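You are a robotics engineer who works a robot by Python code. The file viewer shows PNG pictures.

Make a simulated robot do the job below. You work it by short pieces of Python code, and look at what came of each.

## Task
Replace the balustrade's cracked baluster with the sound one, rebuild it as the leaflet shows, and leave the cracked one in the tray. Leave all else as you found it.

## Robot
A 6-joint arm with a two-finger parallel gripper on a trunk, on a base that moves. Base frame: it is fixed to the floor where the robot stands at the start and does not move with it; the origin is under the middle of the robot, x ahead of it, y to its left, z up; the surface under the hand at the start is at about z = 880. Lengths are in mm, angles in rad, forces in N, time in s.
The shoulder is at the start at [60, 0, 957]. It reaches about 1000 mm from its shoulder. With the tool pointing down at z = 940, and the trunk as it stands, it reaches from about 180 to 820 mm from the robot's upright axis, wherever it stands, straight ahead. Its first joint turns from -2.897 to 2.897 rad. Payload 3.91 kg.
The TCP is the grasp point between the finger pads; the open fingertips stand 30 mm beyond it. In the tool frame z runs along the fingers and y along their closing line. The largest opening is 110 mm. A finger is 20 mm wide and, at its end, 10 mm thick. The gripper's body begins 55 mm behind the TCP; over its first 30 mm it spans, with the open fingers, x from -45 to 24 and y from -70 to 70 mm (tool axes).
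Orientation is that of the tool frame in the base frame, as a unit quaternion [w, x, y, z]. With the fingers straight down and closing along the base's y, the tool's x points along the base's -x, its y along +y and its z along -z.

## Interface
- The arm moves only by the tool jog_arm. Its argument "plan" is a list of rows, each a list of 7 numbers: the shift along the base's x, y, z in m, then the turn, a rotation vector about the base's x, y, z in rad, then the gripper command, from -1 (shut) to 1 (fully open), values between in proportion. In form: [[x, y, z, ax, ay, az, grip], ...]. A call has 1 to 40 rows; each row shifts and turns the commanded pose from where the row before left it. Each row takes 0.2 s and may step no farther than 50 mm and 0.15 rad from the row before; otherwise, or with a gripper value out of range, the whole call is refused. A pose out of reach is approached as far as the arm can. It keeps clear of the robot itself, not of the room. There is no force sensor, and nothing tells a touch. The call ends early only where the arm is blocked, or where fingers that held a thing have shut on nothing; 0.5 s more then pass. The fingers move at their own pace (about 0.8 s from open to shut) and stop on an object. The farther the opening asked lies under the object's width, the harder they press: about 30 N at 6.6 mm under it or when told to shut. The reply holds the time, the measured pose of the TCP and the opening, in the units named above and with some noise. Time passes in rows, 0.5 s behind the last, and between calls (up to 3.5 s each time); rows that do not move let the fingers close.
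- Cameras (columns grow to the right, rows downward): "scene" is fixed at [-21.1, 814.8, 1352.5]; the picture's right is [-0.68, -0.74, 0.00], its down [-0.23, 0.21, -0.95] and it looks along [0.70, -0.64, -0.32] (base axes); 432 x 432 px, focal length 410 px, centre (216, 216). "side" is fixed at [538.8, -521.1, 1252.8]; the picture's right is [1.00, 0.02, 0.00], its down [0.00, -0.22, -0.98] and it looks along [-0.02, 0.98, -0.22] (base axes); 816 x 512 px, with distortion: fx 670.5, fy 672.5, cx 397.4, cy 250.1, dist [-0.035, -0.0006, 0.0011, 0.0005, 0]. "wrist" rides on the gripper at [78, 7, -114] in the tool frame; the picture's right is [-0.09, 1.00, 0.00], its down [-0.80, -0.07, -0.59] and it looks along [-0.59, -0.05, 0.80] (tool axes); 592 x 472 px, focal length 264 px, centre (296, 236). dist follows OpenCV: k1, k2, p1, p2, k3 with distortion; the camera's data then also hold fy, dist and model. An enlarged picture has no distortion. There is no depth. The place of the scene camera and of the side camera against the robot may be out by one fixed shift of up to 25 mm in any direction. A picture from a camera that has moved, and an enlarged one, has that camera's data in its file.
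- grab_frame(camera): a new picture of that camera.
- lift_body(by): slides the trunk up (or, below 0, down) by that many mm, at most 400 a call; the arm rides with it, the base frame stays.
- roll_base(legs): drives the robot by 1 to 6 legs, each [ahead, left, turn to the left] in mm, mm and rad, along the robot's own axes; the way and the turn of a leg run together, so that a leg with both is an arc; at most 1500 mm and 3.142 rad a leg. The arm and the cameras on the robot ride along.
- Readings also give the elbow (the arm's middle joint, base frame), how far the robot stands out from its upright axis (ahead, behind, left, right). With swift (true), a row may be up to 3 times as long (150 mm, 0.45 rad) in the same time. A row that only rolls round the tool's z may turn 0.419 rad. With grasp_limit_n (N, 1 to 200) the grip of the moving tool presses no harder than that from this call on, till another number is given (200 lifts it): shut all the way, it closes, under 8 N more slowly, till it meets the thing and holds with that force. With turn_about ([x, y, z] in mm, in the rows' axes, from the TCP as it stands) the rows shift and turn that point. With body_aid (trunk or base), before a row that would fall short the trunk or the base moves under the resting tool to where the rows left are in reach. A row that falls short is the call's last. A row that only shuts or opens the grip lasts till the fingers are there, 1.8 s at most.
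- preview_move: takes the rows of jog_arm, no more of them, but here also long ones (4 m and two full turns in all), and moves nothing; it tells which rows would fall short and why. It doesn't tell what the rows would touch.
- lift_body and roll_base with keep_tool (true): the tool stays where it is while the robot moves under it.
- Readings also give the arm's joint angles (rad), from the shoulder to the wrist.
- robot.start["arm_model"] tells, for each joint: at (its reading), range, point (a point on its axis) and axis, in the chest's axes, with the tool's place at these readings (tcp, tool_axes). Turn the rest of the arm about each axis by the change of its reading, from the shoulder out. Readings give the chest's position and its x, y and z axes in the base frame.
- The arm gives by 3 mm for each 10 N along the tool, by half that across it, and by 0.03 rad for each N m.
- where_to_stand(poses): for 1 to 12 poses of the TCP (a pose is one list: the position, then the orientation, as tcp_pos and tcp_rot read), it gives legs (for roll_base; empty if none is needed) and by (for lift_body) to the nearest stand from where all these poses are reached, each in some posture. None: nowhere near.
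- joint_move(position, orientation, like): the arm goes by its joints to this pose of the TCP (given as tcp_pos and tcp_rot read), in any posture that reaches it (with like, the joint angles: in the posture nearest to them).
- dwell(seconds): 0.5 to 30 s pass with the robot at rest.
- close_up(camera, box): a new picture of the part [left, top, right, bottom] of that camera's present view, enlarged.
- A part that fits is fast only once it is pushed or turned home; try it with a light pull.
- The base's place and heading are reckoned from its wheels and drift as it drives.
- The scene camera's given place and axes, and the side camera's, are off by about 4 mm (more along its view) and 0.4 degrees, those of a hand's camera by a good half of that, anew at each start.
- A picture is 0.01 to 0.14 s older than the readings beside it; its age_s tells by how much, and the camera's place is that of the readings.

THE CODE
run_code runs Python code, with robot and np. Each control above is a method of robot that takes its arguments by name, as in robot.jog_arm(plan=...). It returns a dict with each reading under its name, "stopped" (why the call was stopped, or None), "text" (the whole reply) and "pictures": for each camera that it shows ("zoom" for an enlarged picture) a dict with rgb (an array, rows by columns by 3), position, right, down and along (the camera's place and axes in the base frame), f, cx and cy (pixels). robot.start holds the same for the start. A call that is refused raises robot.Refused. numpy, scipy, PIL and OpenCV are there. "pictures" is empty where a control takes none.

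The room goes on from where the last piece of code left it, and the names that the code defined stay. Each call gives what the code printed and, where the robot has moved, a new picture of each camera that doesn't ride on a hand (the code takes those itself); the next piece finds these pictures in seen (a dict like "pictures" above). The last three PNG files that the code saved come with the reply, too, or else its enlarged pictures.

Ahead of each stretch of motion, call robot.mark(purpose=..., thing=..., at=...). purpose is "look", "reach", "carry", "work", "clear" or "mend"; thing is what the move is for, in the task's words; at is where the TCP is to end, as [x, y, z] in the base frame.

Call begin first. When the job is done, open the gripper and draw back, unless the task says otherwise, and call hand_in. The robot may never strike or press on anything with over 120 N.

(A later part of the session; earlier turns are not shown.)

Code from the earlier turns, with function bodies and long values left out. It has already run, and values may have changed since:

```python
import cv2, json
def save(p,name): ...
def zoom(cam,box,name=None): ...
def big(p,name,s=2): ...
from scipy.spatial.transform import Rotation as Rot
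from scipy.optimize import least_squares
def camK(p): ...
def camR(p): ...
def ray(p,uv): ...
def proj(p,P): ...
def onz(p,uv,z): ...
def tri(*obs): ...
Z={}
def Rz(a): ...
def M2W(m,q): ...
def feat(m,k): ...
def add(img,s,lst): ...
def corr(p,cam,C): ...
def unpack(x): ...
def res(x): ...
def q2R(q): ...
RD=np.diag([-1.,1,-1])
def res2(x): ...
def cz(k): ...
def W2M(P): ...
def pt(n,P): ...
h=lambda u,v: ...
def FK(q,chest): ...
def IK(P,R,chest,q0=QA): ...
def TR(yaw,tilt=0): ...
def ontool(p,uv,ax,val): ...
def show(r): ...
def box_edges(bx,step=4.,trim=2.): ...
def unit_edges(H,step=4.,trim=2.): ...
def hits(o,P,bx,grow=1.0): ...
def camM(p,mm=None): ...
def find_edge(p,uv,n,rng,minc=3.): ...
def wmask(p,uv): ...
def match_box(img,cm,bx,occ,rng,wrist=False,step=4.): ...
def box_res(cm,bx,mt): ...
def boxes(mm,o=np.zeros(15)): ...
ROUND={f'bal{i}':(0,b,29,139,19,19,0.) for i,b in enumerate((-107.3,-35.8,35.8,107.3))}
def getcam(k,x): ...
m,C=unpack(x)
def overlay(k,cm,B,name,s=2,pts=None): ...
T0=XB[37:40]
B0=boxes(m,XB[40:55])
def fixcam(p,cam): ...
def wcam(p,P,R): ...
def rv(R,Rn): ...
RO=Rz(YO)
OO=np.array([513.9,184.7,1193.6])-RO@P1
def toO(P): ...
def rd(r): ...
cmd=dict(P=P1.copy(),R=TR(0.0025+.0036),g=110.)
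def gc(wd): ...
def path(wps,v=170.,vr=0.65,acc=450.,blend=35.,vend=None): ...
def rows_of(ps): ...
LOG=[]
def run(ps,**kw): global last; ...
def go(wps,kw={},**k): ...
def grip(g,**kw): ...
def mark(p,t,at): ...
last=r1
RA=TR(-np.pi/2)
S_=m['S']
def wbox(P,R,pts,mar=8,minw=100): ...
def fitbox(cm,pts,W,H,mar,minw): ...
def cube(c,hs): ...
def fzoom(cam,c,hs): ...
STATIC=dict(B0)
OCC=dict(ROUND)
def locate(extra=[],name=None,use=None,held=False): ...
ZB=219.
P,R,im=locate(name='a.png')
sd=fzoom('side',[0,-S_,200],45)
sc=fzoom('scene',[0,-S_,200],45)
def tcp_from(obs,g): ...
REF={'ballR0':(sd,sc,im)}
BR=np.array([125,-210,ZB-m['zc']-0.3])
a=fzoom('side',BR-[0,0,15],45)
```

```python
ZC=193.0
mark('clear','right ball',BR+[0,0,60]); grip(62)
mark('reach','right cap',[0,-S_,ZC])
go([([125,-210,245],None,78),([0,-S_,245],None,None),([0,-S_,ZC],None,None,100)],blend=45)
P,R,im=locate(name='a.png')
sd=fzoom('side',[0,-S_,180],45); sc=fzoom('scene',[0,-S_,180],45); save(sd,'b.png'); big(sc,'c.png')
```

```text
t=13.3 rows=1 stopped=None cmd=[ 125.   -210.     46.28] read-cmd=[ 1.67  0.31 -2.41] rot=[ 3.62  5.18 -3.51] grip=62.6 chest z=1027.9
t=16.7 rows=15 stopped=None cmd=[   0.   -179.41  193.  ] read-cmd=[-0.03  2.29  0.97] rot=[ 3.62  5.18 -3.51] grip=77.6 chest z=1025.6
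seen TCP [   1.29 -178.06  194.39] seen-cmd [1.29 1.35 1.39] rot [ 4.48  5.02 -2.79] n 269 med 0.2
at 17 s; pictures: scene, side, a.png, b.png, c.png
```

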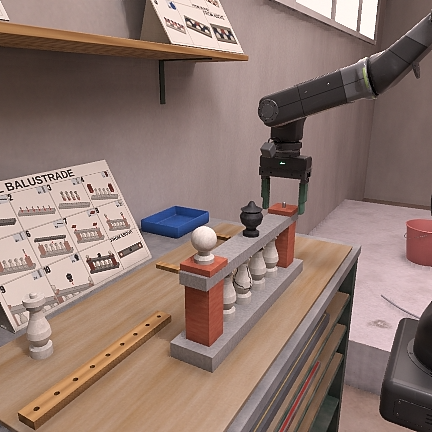

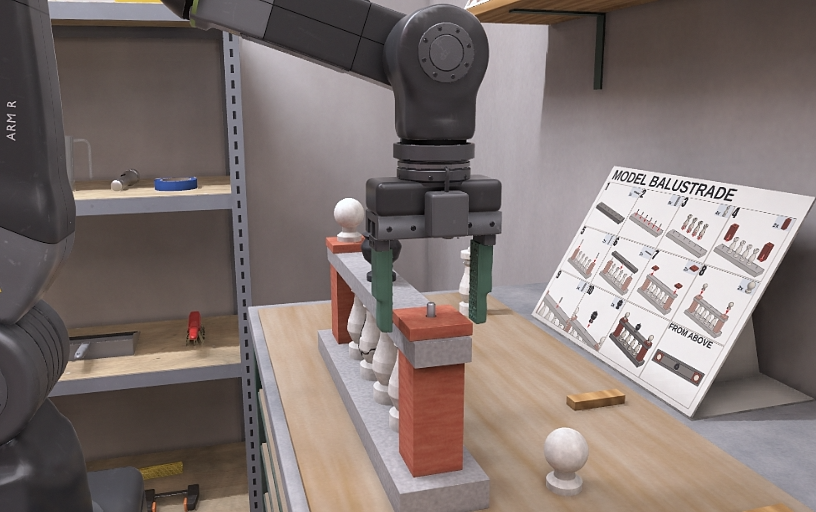

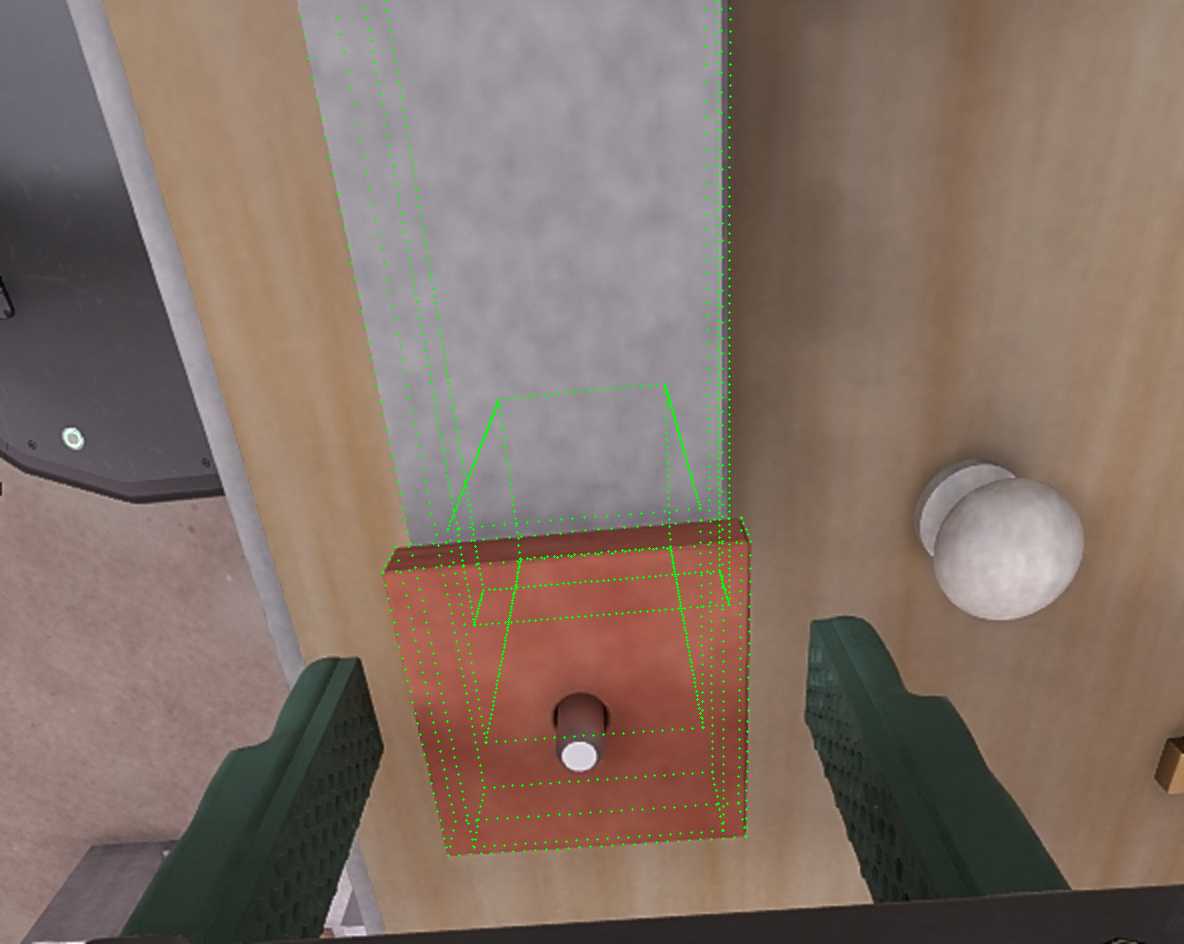

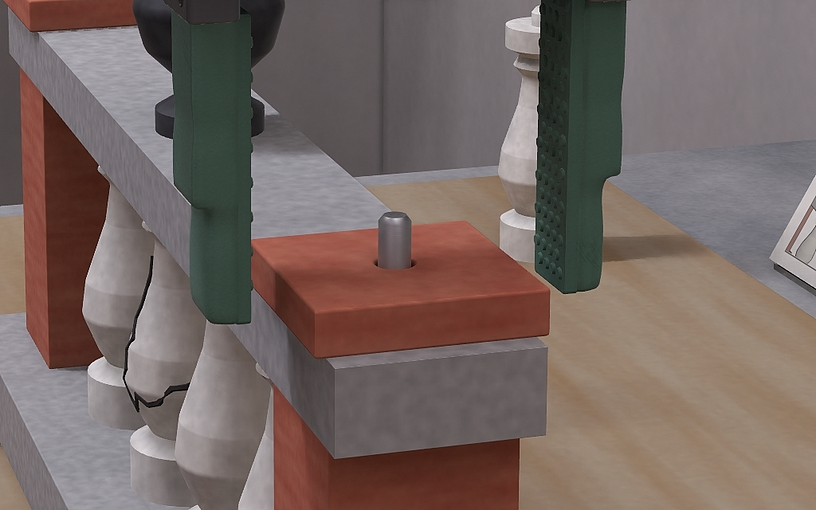

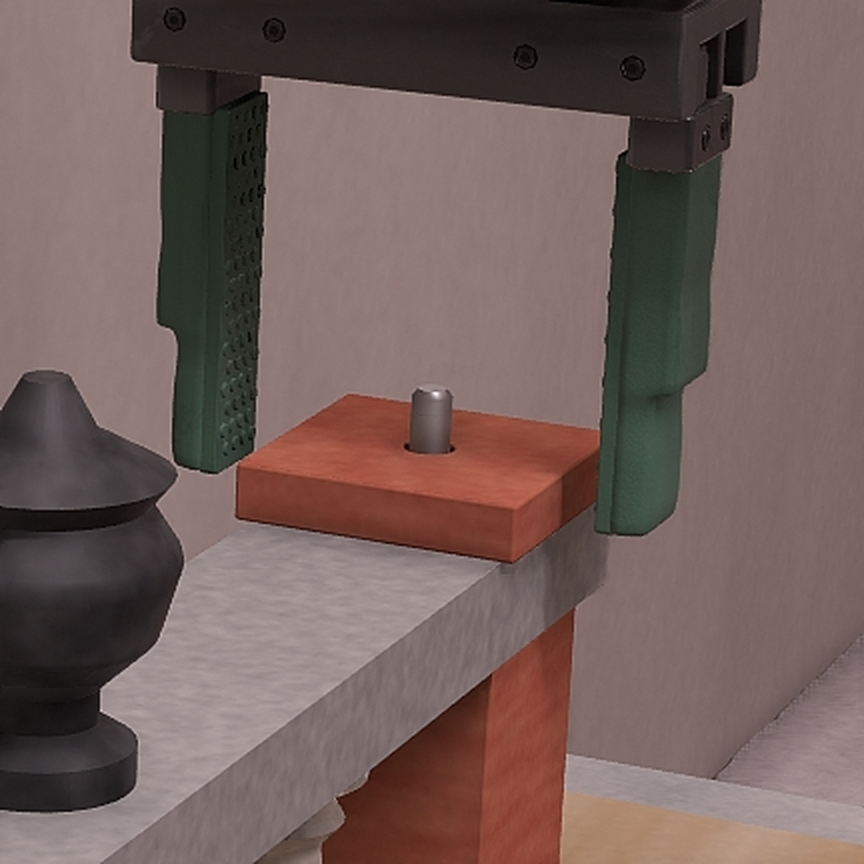

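```python
w0=Z['w_full']; NT_p=RD.T@(w0['position']-T0); NT_R=RD.T@camR(w0).T
def rdcam(p):
    R=camR(p).T@NT_R.T; return RO.T@(p['position']-R@NT_p-OO),RO.T@R
for p,l in [(REF['ballR0'][2],0),(REF['ballR1'][2],1),(REF['ballR2'][2],2),(REF['ballR3'],3),(im,5)]:
    P_,R_=rdcam(p); c=LOG[l][0]; print(l,'cam-read',P_-c['P'],rv(R_,c['R'])*1000,'read',LOG[l][1]-c['P'],rv(LOG[l][2],c['R'])*1000)
def sphere_pts(cm,c,r_,n=72):
    v=c-cm['position'];d=np.linalg.norm(v);v=v/d;e1=np.cross(v,[0.01,0.02,1]);e1/=np.linalg.norm(e1);e2=np.cross(v,e1);a=np.linspace(0,2*np.pi,n,endpoint=False)
    k=r_*np.sqrt(1-(r_/d)**2); return c-v*r_*r_/d+k*(np.outer(np.cos(a),e1)+np.outer(np.sin(a),e2)),-np.outer(np.sin(a),e1)+np.outer(np.cos(a),e2)
def ring_pts(cm,c,r_,ax=np.array([0,0,1.]),half=1.45,n=40):
    v=cm['position']-c;v=v-ax*(v@ax);v/=np.linalg.norm(v);e2=np.cross(ax,v);a=np.linspace(-half,half,n)
    return c+r_*(np.outer(np.cos(a),v)+np.outer(np.sin(a),e2)),-np.outer(np.sin(a),v)+np.outer(np.cos(a),e2)
def cone_pts(cm,c,ax,r0,z0_,r1,z1_,n=8):
    v=cm['position']-c;hz=v@ax;v=v-ax*hz;d=np.linalg.norm(v);v/=d;e2=np.cross(ax,v);k=(r1-r0)/(z1_-z0_);ca=np.clip((r0+k*(hz-z0_))/d,-.999,.999);sa=np.sqrt(1-ca*ca)
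    t=np.linspace(.15,.85,n);P=[];D=[]
    for s in(-1,1):
        u=ca*v+s*sa*e2;A=c+ax*z0_+r0*u;B_=c+ax*z1_+r1*u;P.append(A+np.outer(t,B_-A));D.append(np.tile((B_-A)/np.linalg.norm(B_-A),(n,1)))
    return np.vstack(P),np.vstack(D)
def cat(L): return np.vstack([a for a,b in L]),np.vstack([b for a,b in L])
def fit_shape(views,fn,x0,sig,rngs=(8,5,3,2),occ=[],name=None):
    """views: (image,camera); fn(cam,x)->(points,tangents)"""
    x0=np.array(x0,float);x=x0.copy()
    for rng in rngs:
        MT=[]
        for im_,cm in views:
            P,D=fn(cm,x);uv=proj(cm,P);t=proj(cm,P+D*.2)-uv;t/=np.linalg.norm(t,axis=1)[:,None];n=np.c_[-t[:,1],t[:,0]];e,ok=find_edge(im_,uv,n,rng,2.)
            for b in occ: ok&=~hits(cm['position'],P,b,.3)
            MT.append((cm,e,n,ok))
        def f(x):
            e=np.concatenate([((proj(cm,fn(cm,x)[0])-e)*n).sum(1)[ok] for cm,e,n,ok in MT]);sc_=max(.6,rng/4); return np.r_[np.sign(e)*np.sqrt(np.log1p((e/sc_)**2))*sc_,(x-x0)/sig]
        s=least_squares(f,x,x_scale=np.array(sig,float));x=s.x
    if name:
        out=[]
        for (im_,cm),mt in zip(views,MT):
            s_=700/im_['rgb'].shape[0];o=cv2.resize(im_['rgb'],(int(round(im_['rgb'].shape[1]*s_)),700),interpolation=cv2.INTER_CUBIC)
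            for u in proj(cm,fn(cm,x)[0])[mt[3]]*s_: cv2.circle(o,(int(u[0]),int(u[1])),1,(0,255,0),-1)
            W=o.shape[1]; out.append(o[:,max(0,W//2-350):W//2+350] if len(views)>1 else o)
        save(np.hstack(out),name)
    return x,float(np.median(np.abs(s.fun)).round(2))
UP=np.array([0,0,1.])
def axis(t): a=np.array([t[0],t[1],1.]); return a/np.linalg.norm(a)
def ball_gen(cm,x):  # foot centre, tilt, dims
    c=x[:3];ax=axis(x[3:5]);rb,hb,rf,hf=x[5:9]
    return cat([sphere_pts(cm,c+ax*hb,rb),ring_pts(cm,c,rf,ax),ring_pts(cm,c+ax*hf,rf,ax),cone_pts(cm,c,ax,rf,0,rf,hf,5)])
a,b,c_=REF['ballR0']; xb,e=fit_shape([(a,a),(b,b)],ball_gen,[0,-S_,m['zc'],0,0,20.9,38.6,16.9,7],[2,2,1,.001,.001,1,1,1,1],name='a.png'); print(xb,e); BD=xb[5:9]
ball=lambda cm,x: ball_gen(cm,np.r_[x,BD])
def fingers(P,R,g): return [(*(P+R@[0,s*(g/2+7),-12])[:2],(P+R@[0,s*(g/2+7),-12])[2]-43,(P+R@[0,s*(g/2+7),-12])[2]+43,10,7,Rot.from_matrix(R).as_rotvec()) for s in(-1,1)]
for k,dz in(('ballR1',0),('ballR2',32)):
    a,b,c_=REF[k]; xx,e=fit_shape([(a,a),(b,b)],ball,[0,-S_,m['zc']+dz,0,0],[3,3,3,.02,.02],occ=fingers(np.array([0,-S_,ZB+dz]),RA,41),name='b.png'); print(k,xx[:3]-[0,-S_,m['zc']+dz],xx[3:]*1000,e)
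def pin_gen(cm,x):  # top centre, tilt, r, rtop, chamfer
    c=x[:3];ax=axis(x[3:5]);return cat([ring_pts(cm,c,x[6],ax,3.1,20),cone_pts(cm,c,ax,x[5],-11,x[5],-2,12)])
xp,e=fit_shape([(sd,sd),(sc,sc),(im,wcam(im,P,R))],pin_gen,[0,-S_,184.5,0,0,4,2.6],[2,2,2,.002,.002,.5,.5],rngs=(4,3,2),name='c.png'); print('pin',xp,e)
```

```text
0 cam-read [ 0.29 -1.15 -0.23] [-1.13 -2.09 -2.99] read [-1.6   0.88 -0.93] [ 1.61  1.19 -1.91]
1 cam-read [ 0.83 -0.99  0.12] [ 0.77 -1.84 -2.19] read [-1.22  1.08 -0.63] [ 2.8  -0.41 -1.91]
2 cam-read [ 1.3  -0.54  1.42] [ 1.    0.28 -1.4 ] read [0.35 0.08 0.27] [ 3.21  2.38 -3.51]
3 cam-read [ 0.24 -1.1  -0.15] [ 0.93  0.63 -2.83] read [-0.03 -1.16 -1.01] [ 3.21  2.38 -3.51]
5 cam-read [-0.61  0.87  0.58] [ 3.04  3.46 -3.04] read [-0.03  2.29  0.97] [ 3.62  5.18 -3.51]
[   0.15 -179.3   173.1     0.     -0.     20.82   37.83   16.9     6.96] 0.1
ballR1 [ 0.75 -0.16  0.78] [10.04 -3.34] 0.11
ballR2 [ 1.52 -0.97  0.34] [ 9.76 -2.65] 0.15
pin [   0.08 -179.24  185.03   -0.      0.      3.97    2.73] 0.23
at 17 s; pictures: a.png, b.png
```

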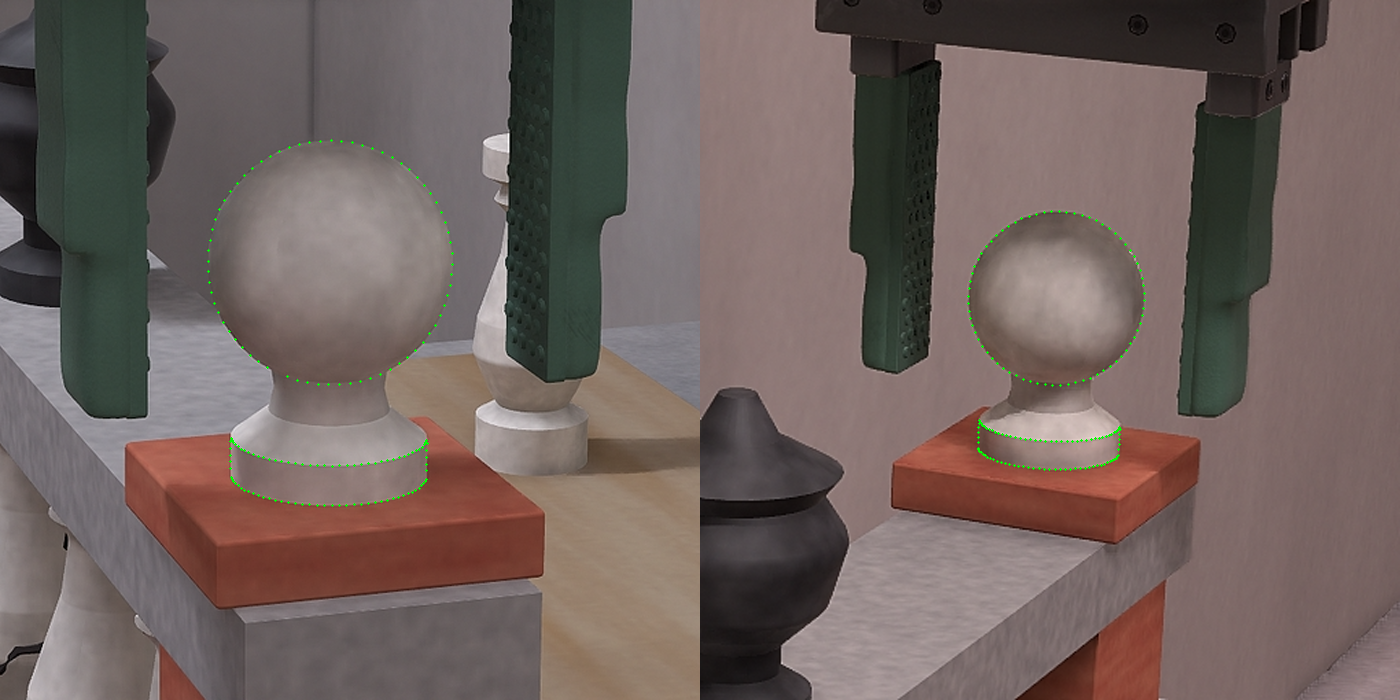

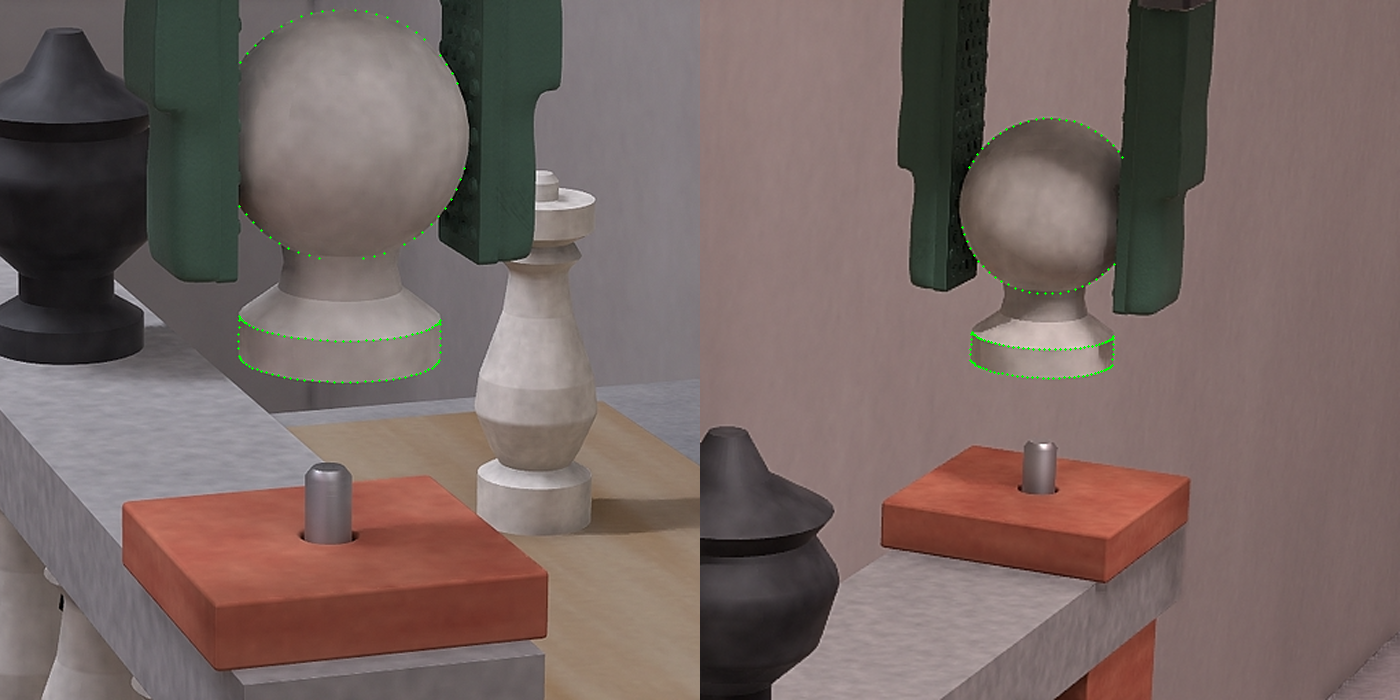

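```python
def sync(P,R=None):
    cmd['P']=np.array(P,float).copy()
    if R is not None: cmd['R']=R
def seq(*parts):
    """parts: ('p',wps,kwargs) or ('g',width) or ('w',n)"""
    keep=dict(cmd); ps=[]
    for p in parts:
        if p[0]=='p': q=path(p[1],**(p[2] if len(p)>2 else {}))
        elif p[0]=='g': q=[(cmd['P'],cmd['R'],p[1])]
        else: q=[(cmd['P'],cmd['R'],cmd['g'])]*p[1]
        ps+=q; cmd.update(P=q[-1][0],R=q[-1][1],g=q[-1][2])
    cmd.update(keep); return ps
def fit_box(views,bx,sig=[3,3,3,.02,.02,.03],occ=[],rngs=(8,5,3,2),name=None,step=3.):
    def mk(d):
        R0=box_edges(bx)[1]; return (bx[0]+d[0],bx[1]+d[1],bx[2]+d[2],bx[3]+d[2],bx[4],bx[5],Rot.from_matrix(Rot.from_rotvec(d[3:]).as_matrix()@R0).as_rotvec())
    d=np.zeros(6)
    for rng in rngs:
        MT=[(cm,match_box(i,cm,mk(d),occ,rng,i['rgb'].shape[1]==592 and False,step)) for i,cm in views]; sc_=max(.6,rng/4)
        def f(d):
            e=np.concatenate([box_res(cm,mk(d),mt) for cm,mt in MT if mt]); return np.r_[np.sign(e)*np.sqrt(np.log1p((e/sc_)**2))*sc_,d/sig]
        s=least_squares(f,d,x_scale=np.array(sig,float)); d=s.x
    b=mk(d); c,R,H=box_edges(b); print('box centre',c,'bottom',round(b[2],2),'rot',b[6]*1000,'n',len(s.fun),'med',np.median(np.abs(s.fun)).round(2))
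    if name:
        out=[]
        for (i,cm),(_,mt) in zip(views,MT):
            s_=600/i['rgb'].shape[0];o=cv2.resize(i['rgb'],(int(round(i['rgb'].shape[1]*s_)),600),interpolation=cv2.INTER_CUBIC)
            if mt:
                for u in proj(cm,c+(mt[0]*H)@R.T)*s_: cv2.circle(o,(int(u[0]),int(u[1])),1,(0,255,0),-1)
            W=o.shape[1]; out.append(o[:,W//2-300:W//2+300])
        save(np.hstack(out) if len(out)!=4 else np.vstack([np.hstack(out[:2]),np.hstack(out[2:])]),name)
    return b
def two(c,hs): a=fzoom('side',c,hs);b=fzoom('scene',c,hs); return [(a,a),(b,b)]
def capbox(p): return (p[0],p[1],p[2],p[2]+m['zc']-m['zr1'],m['CW'],m['CW'],0.)
sync(P-[0,0,.3],Rot.from_rotvec([.0035,.004,-.003]).as_matrix()@RA)
PR=np.array([0.1,-179.25]); CR=np.array([125,-125,ZC-m['zr1']])
run(seq(('p',[([*PR,ZC],RA,None,30)]),('g',0)))
mark('carry','right cap',CR)
STATIC.pop('capR')
b=fit_box(two([*PR,170],45),B0['capR'],occ=fingers(cmd['P'],RA,57)); d=box_edges(b)[0]-box_edges(B0['capR'])[0]; sync(cmd['P']+[d[0],d[1],0])
go([([*PR,ZC+2],None,None,40),([*PR,ZC+38],None,None,50)])
b=fit_box(two([*PR,190],45),capbox([*PR,m['zr1']+38]),occ=fingers(cmd['P'],RA,57),name='a.png')
```

```text
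t=18.0 rows=2 stopped=None cmd=[   0.1  -179.25  193.  ] read-cmd=[-0.52  0.47 -0.83] rot=[-1.61 -1.19  5.29] grip=57.1 chest z=1025.7
box centre [   0.21 -178.96  166.9 ] bottom 161.34 rot [ 4.8  -0.69 -3.29] n 143 med 0.22
t=19.4 rows=5 stopped=None cmd=[   0.1  -179.25  231.  ] read-cmd=[-2.06 -0.84 -1.53] rot=[-1.61 -1.19  5.29] grip=57.1 chest z=1025.6
box centre [   0.15 -179.21  203.68] bottom 198.13 rot [ 6.39 -1.08  1.47] n 149 med 0.23
at 19 s; pictures: scene, side, a.png
```

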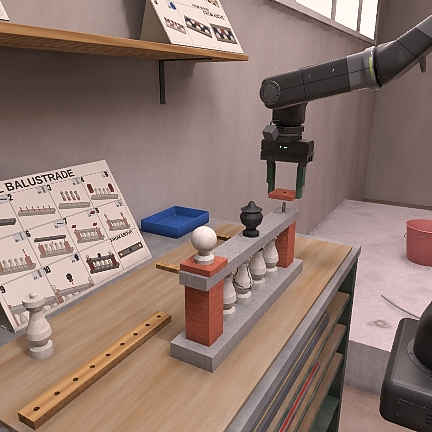

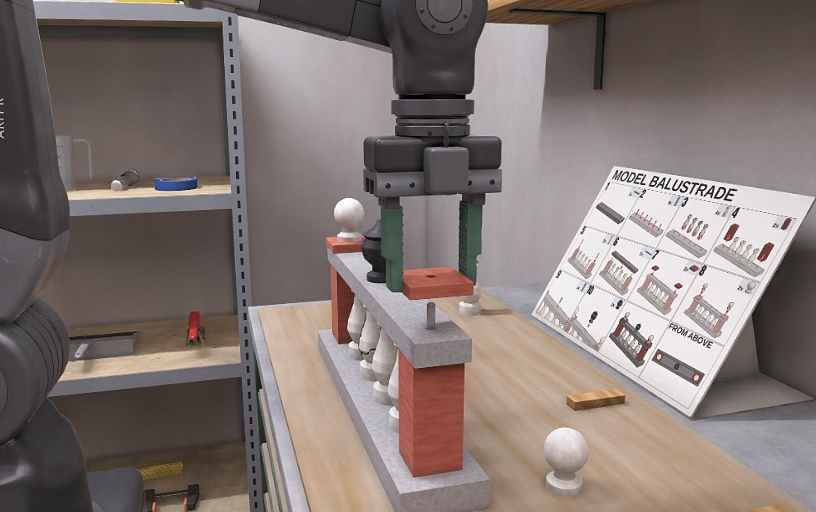

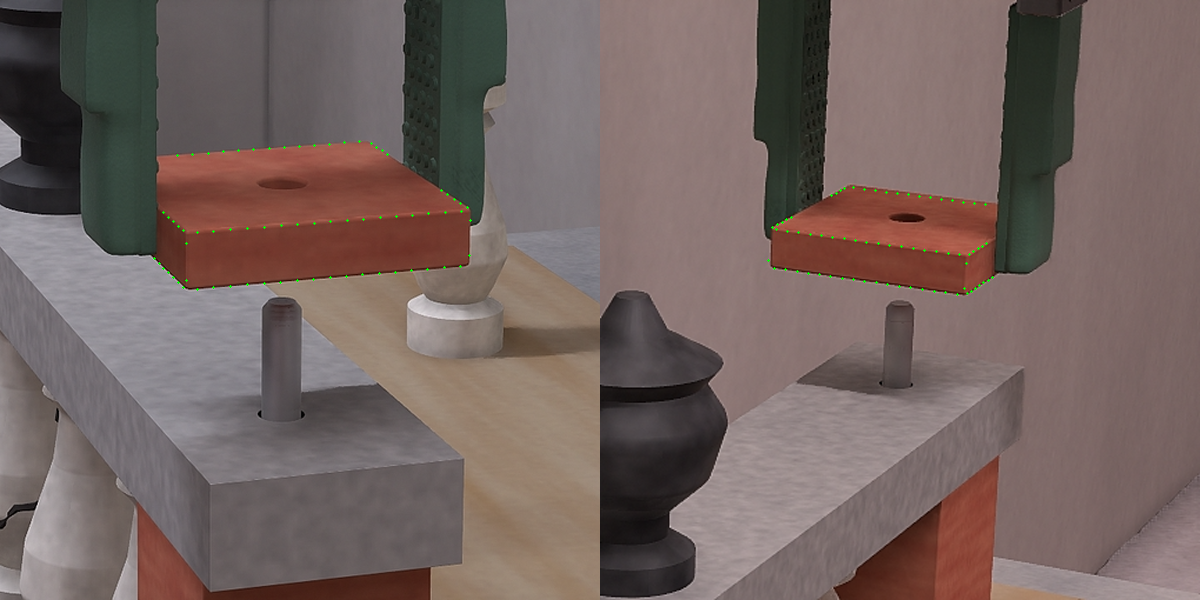

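```python
CR=np.array([125,-125,32.2])
mark('carry','right cap',CR)
go([([125,-125,234],None,None),(CR+[0,0,14],None,None),(CR,None,None,35)],blend=50)
a=fzoom('side',CR-[0,0,20],45)
b=fit_box([(a,a)],capbox([125,-125,0]),sig=[2,.7,2,.01,.01,.02],occ=fingers(cmd['P'],RA,57),name='a.png')
P,R,im=locate(name='b.png',extra=[capbox([125,-125,0])])
```

```text
t=22.6 rows=14 stopped=None cmd=[ 125.  -125.    32.2] read-cmd=[-2.55 -2.05 -3.13] rot=[-1.61 -1.19  5.29] grip=57.1 chest z=1026.5
box centre [ 124.36 -125.05    4.71] bottom -0.85 rot [ 6.8  -1.34 -2.36] n 58 med 0.09
seen TCP [ 122.29 -127.96   30.8 ] seen-cmd [-2.71 -2.96 -1.4 ] rot [-2.21 -1.12  4.69] n 92 med 0.12
at 23 s; pictures: scene, side, a.png, b.png
```

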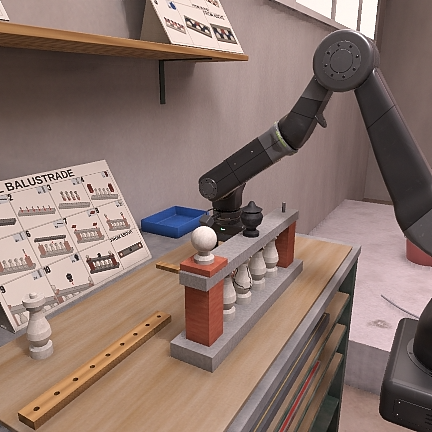

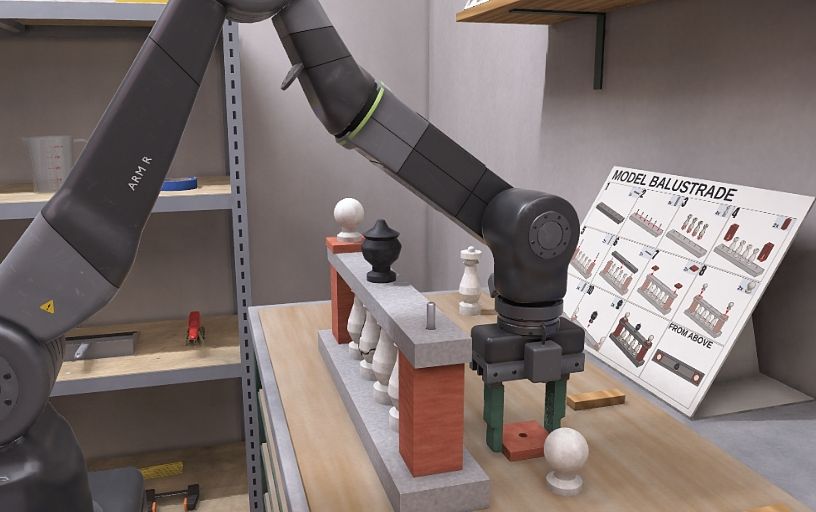

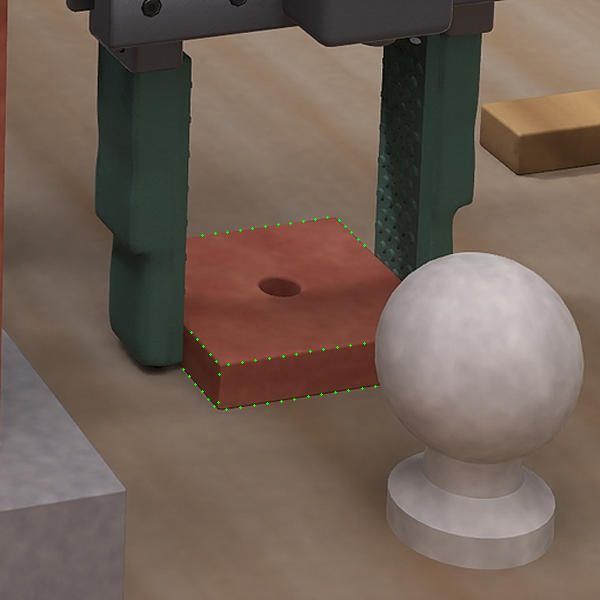

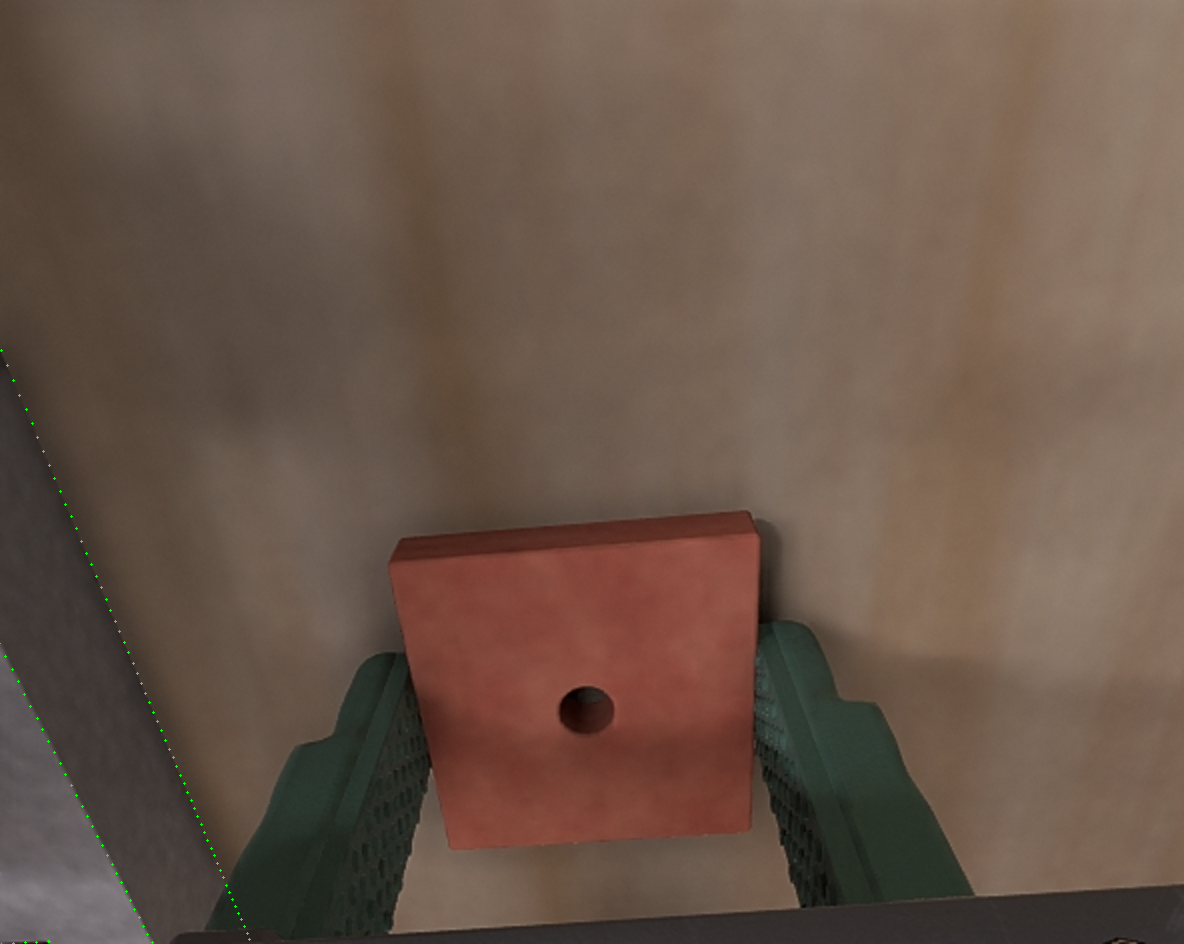

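```python
PL=np.array([0.1,179.3])
mark('clear','right cap',CR+[0,0,60]); run(seq(('p',[(CR+[0,0,.6],None,72,10)]),('w',1)))
mark('reach','left ball',[*PL,ZB])
sync(cmd['P']+[-1,-1,-1],Rot.from_rotvec([-.002,-.001,.004]).as_matrix()@RA)
go([([125,-125,150],None,70),([120,30,275],RA,None),([*PL,282],None,None),([*PL,ZB],None,None,100)],blend=50,v=200)
P,R,im=locate(name='a.png')
v=two([*PL,200],45); xx,e=fit_shape(v,ball,[*PL,m['zc']+.6,0,0],[3,3,3,.02,.02],occ=fingers(P,RA,70),name='b.png'); print(xx,e)
```

```text
t=23.6 rows=2 stopped=None cmd=[ 125.  -125.    32.8] read-cmd=[-1.69 -0.22 -1.13] rot=[-2.8   0.41 -4.71] grip=72.0 chest z=1026.4
t=28.4 rows=19 stopped=None cmd=[  0.1 179.3 219. ] read-cmd=[-1.1  -1.52  1.07] rot=[ 1.19 -1.61 -1.91] grip=68.9 chest z=1026.3
seen TCP [ -0.37 176.77 220.52] seen-cmd [-0.47 -2.53  1.52] rot [-2.98 -3.03 -2.66] n 425 med 0.22
[  0.28 179.16 173.     0.    -0.  ] 0.12
at 28 s; pictures: scene, side, a.png, b.png
```

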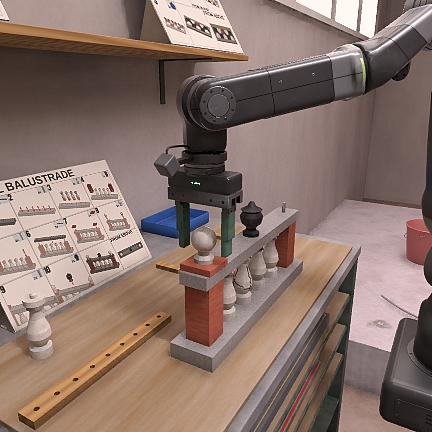

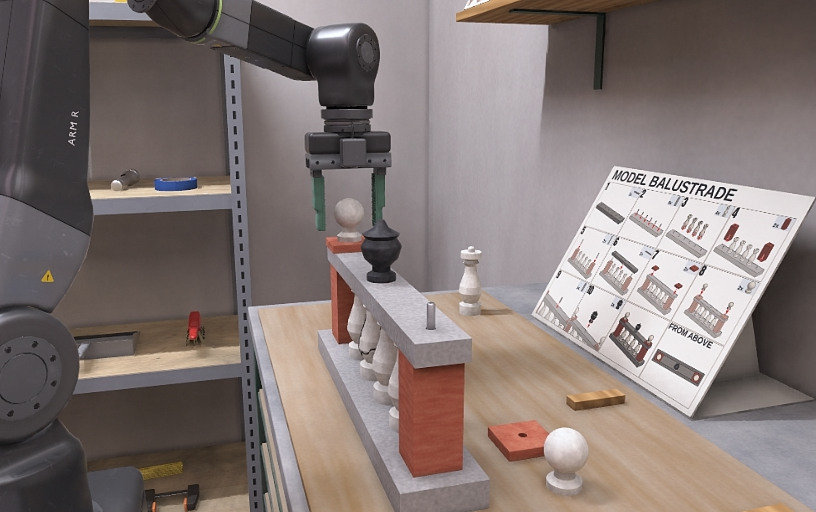

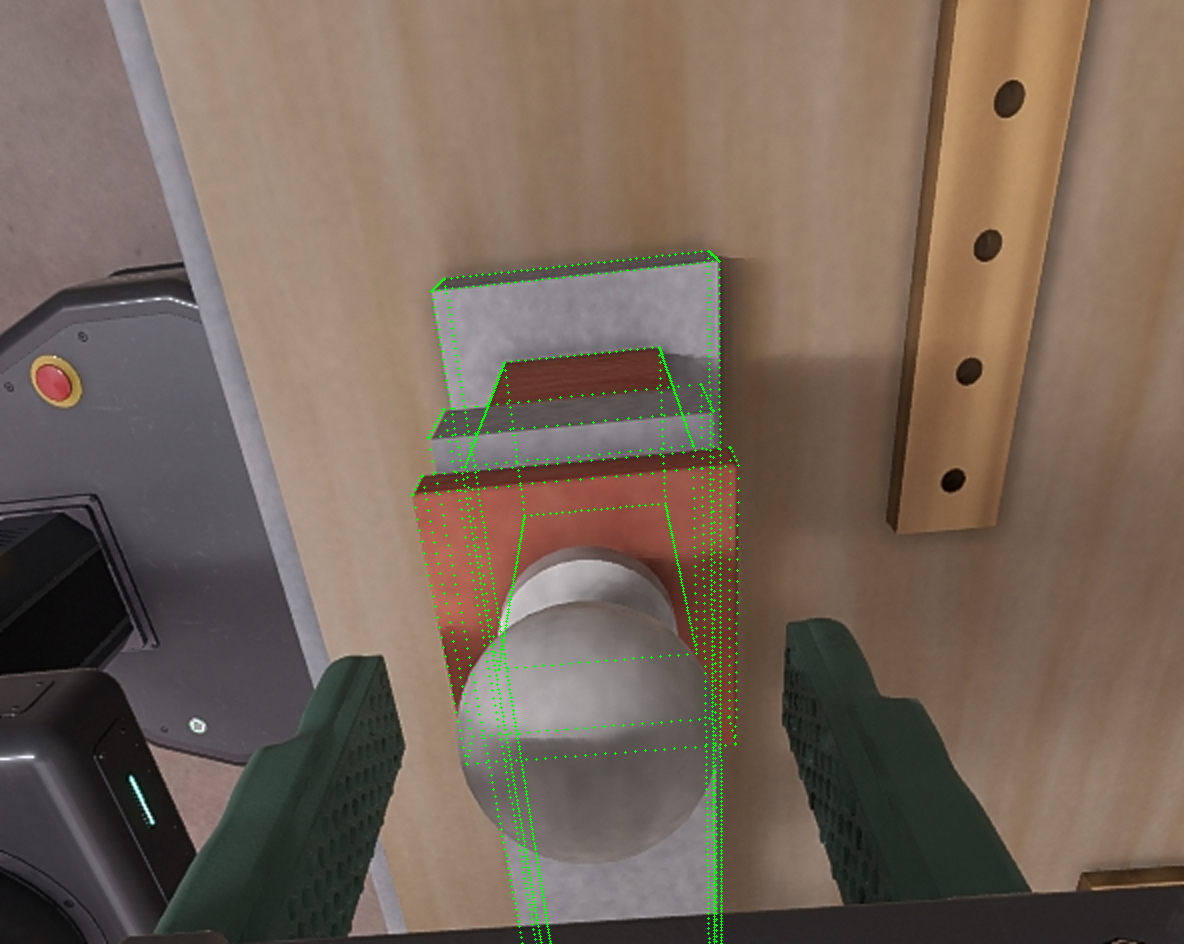

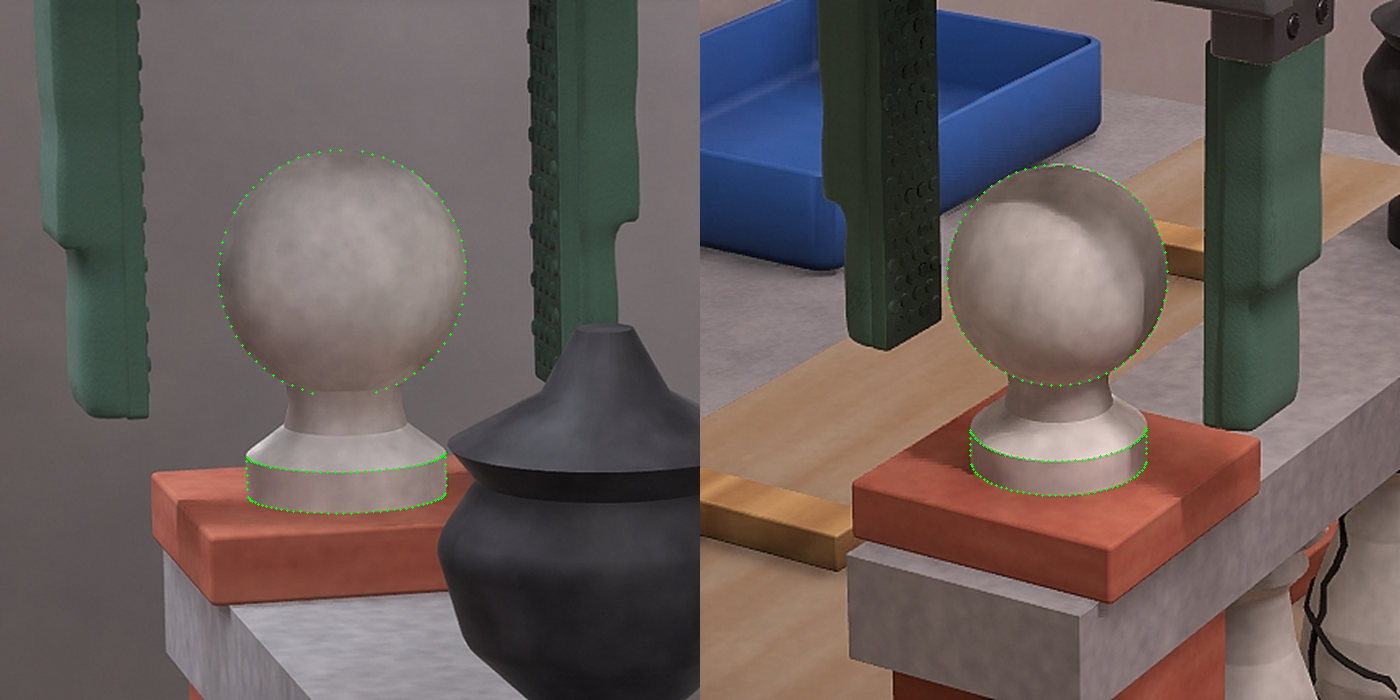

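```python
def mixR(R): return Rot.from_rotvec((rv(R,cmd['R'])+rv(rd(last)[1],cmd['R'])+rv(rdcam(im)[1],cmd['R']))/3).as_matrix()@cmd['R']
PL=np.array([0.2,179.2]); sync(P+[.3,0,-.3],mixR(R))
run(seq(('p',[([*PL,ZB],RA,None,30)]),('g',0)))
v=two([*PL,200],45); xx,e=fit_shape(v,ball,[*PL,m['zc']+.6,0,0],[3,3,3,.02,.02],occ=fingers(cmd['P'],RA,41)); print(xx,e)
sync([*(xx[:2]+xx[3:5]*38),cmd['P'][2]])
BL_=np.array([0,375,ZB-m['zc']-0.3]); mark('carry','left ball',BL_)
go([([*PL,ZB+2],None,None,40),([*PL,ZB+32],None,None,50)]); OCC.pop('ballL')
v=two([*PL,210],45); xx,e=fit_shape(v,ball,[*PL,m['zc']+32.6,0,0],[3,3,3,.02,.02],occ=fingers(cmd['P'],RA,41),name='a.png'); print(xx,e)
```

```text
t=29.7 rows=2 stopped=None cmd=[  0.2 179.2 219. ] read-cmd=[-2.    1.11  0.17] rot=[ 3.21  2.38 -3.51] grip=40.5 chest z=1026.3
[  0.08 178.76 173.07   0.01   0.  ] 0.17
t=31.0 rows=4 stopped=None cmd=[  0.2 179.2 251. ] read-cmd=[ 0.93  1.8  -0.63] rot=[ 3.21  2.38 -3.51] grip=40.5 chest z=1026.3
[  1.42 179.43 205.65   0.01  -0.  ] 0.19
at 31 s; pictures: scene, side, a.png
```

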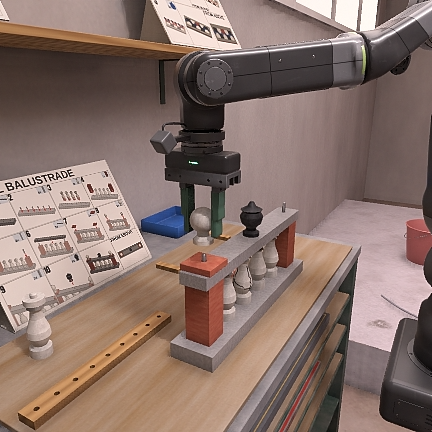

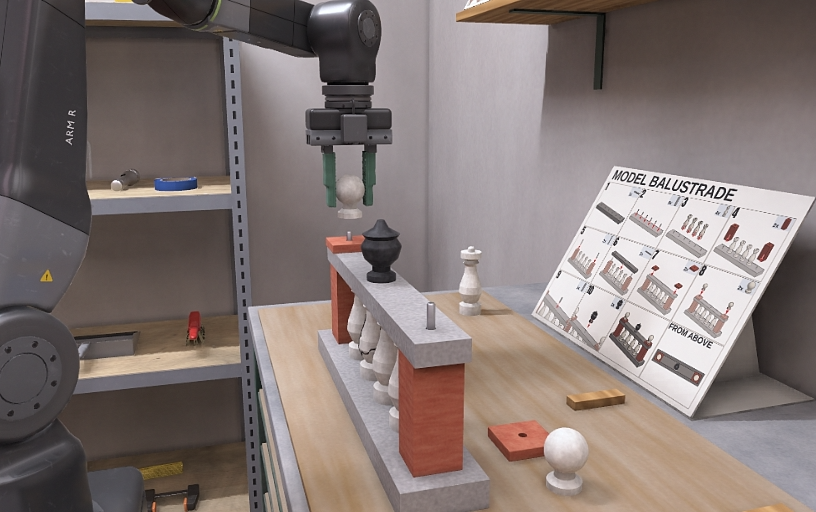

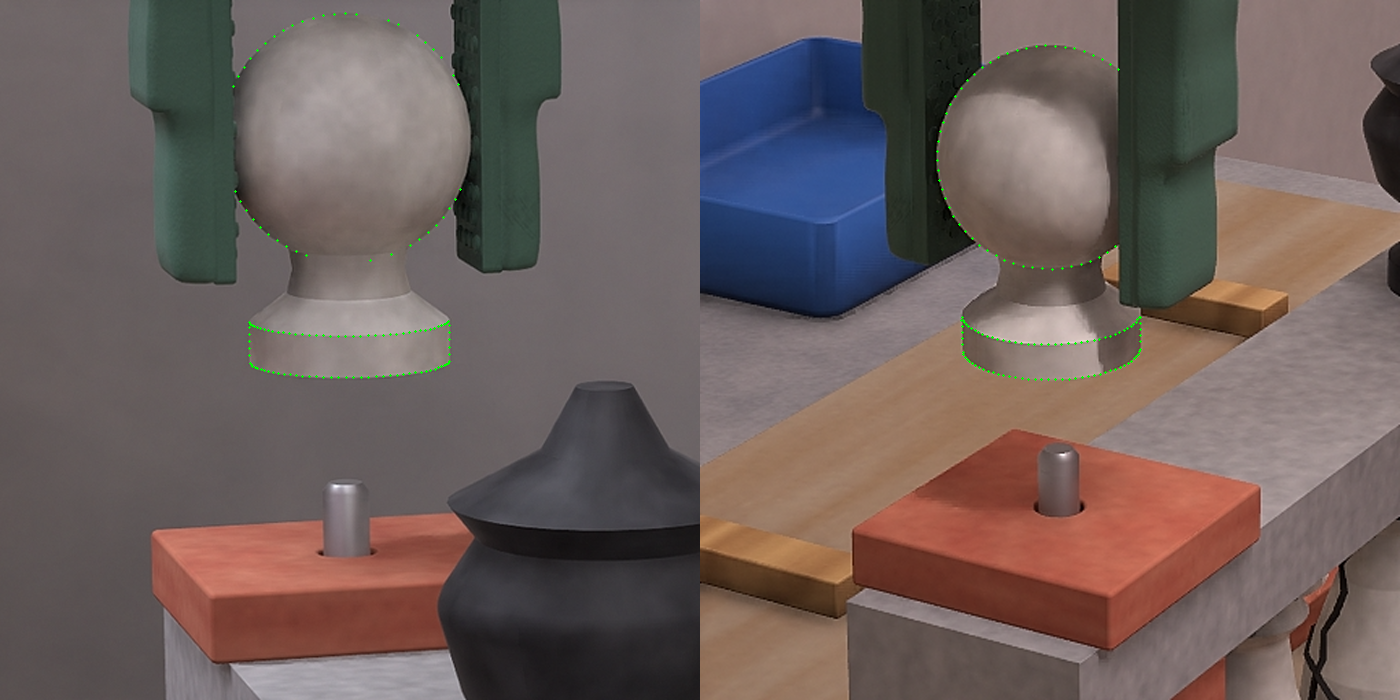

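```python
BL_=np.array([15,372,45.4]); mark('carry','left ball',BL_)
go([([15,372,251],None,None),(BL_+[0,0,14],None,None),(BL_,None,None,35)],blend=80,v=190)
a=fzoom('scene',BL_-[0,0,15],45); xx,e=fit_shape([(a,a)],ball,[16,372,0,0,0],[1,1,3,.02,.02],occ=fingers(cmd['P'],RA,41),name='a.png'); print(xx,e)
```

```text
t=34.4 rows=15 stopped=None cmd=[ 15.  372.   45.4] read-cmd=[ 0.41  1.47 -1.73] rot=[ 0.41  2.8  -3.51] grip=40.5 chest z=1026.2
[ 14.8  371.57   0.47   0.     0.  ] 0.13
at 34 s; pictures: scene, side, a.png
```

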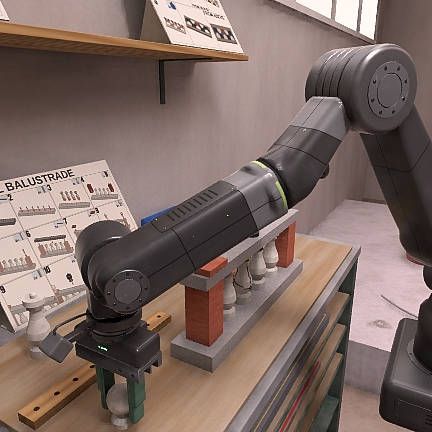

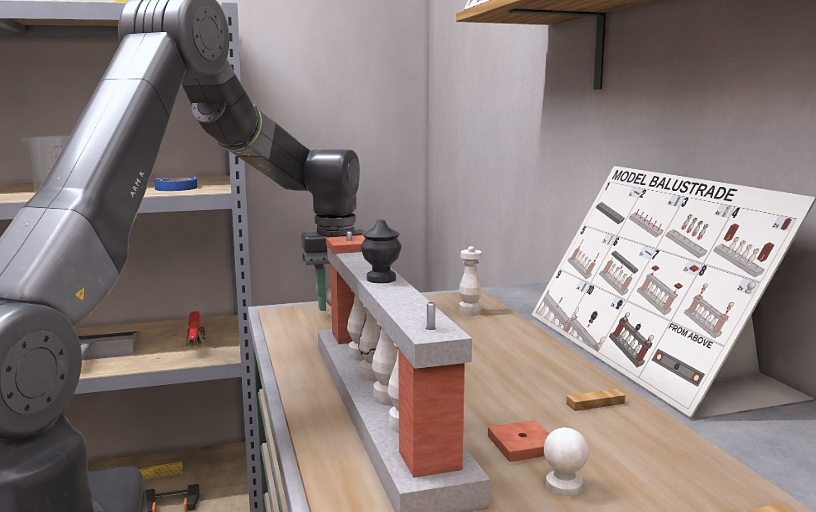

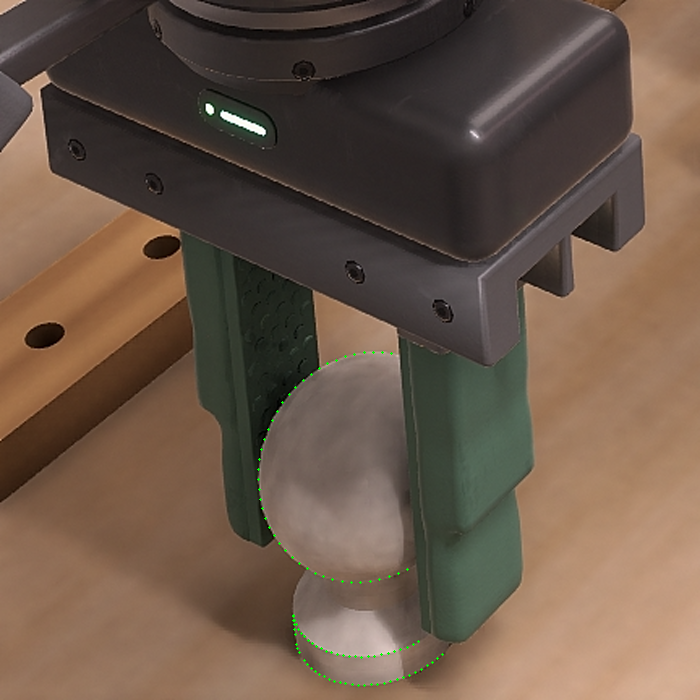

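```python
mark('clear','left ball',BL_+[0,0,60]); grip(62)
mark('reach','left cap',[*PL,ZC])
sync(cmd['P']+[.5,0,0],Rot.from_rotvec([.001,.002,-.003]).as_matrix()@RA)
go([([15,372,110],None,78),([5,270,238],RA,None),([*PL,240],None,None),([*PL,ZC],None,None,100)],blend=45,v=190)
P,R,im=locate(name='a.png')
v=two([*PL,180],45); xp,e=fit_shape(v+[(im,wcam(im,P,R))],pin_gen,[*PL,185,0,0,4,2.7],[2,2,2,.002,.002,.1,.1],rngs=(4,3,2),name='b.png'); print('pin',xp,e)
```

```text
t=35.1 rows=1 stopped=None cmd=[ 15.  372.   45.4] read-cmd=[ 0.41  3.56 -2.33] rot=[ 0.41  2.8  -3.51] grip=62.3 chest z=1026.1
t=38.2 rows=14 stopped=None cmd=[  0.2 179.2 193. ] read-cmd=[-1.32  3.   -1.33] rot=[-0.78  4.41  5.29] grip=77.5 chest z=1025.2
seen TCP [  0.7  181.08 192.85] seen-cmd [ 0.5   1.88 -0.15] rot [-1.95  3.44  4.6 ] n 541 med 0.22
pin [  0.2  179.28 184.89  -0.     0.     4.     2.74] 0.22
at 38 s; pictures: scene, side, a.png
```

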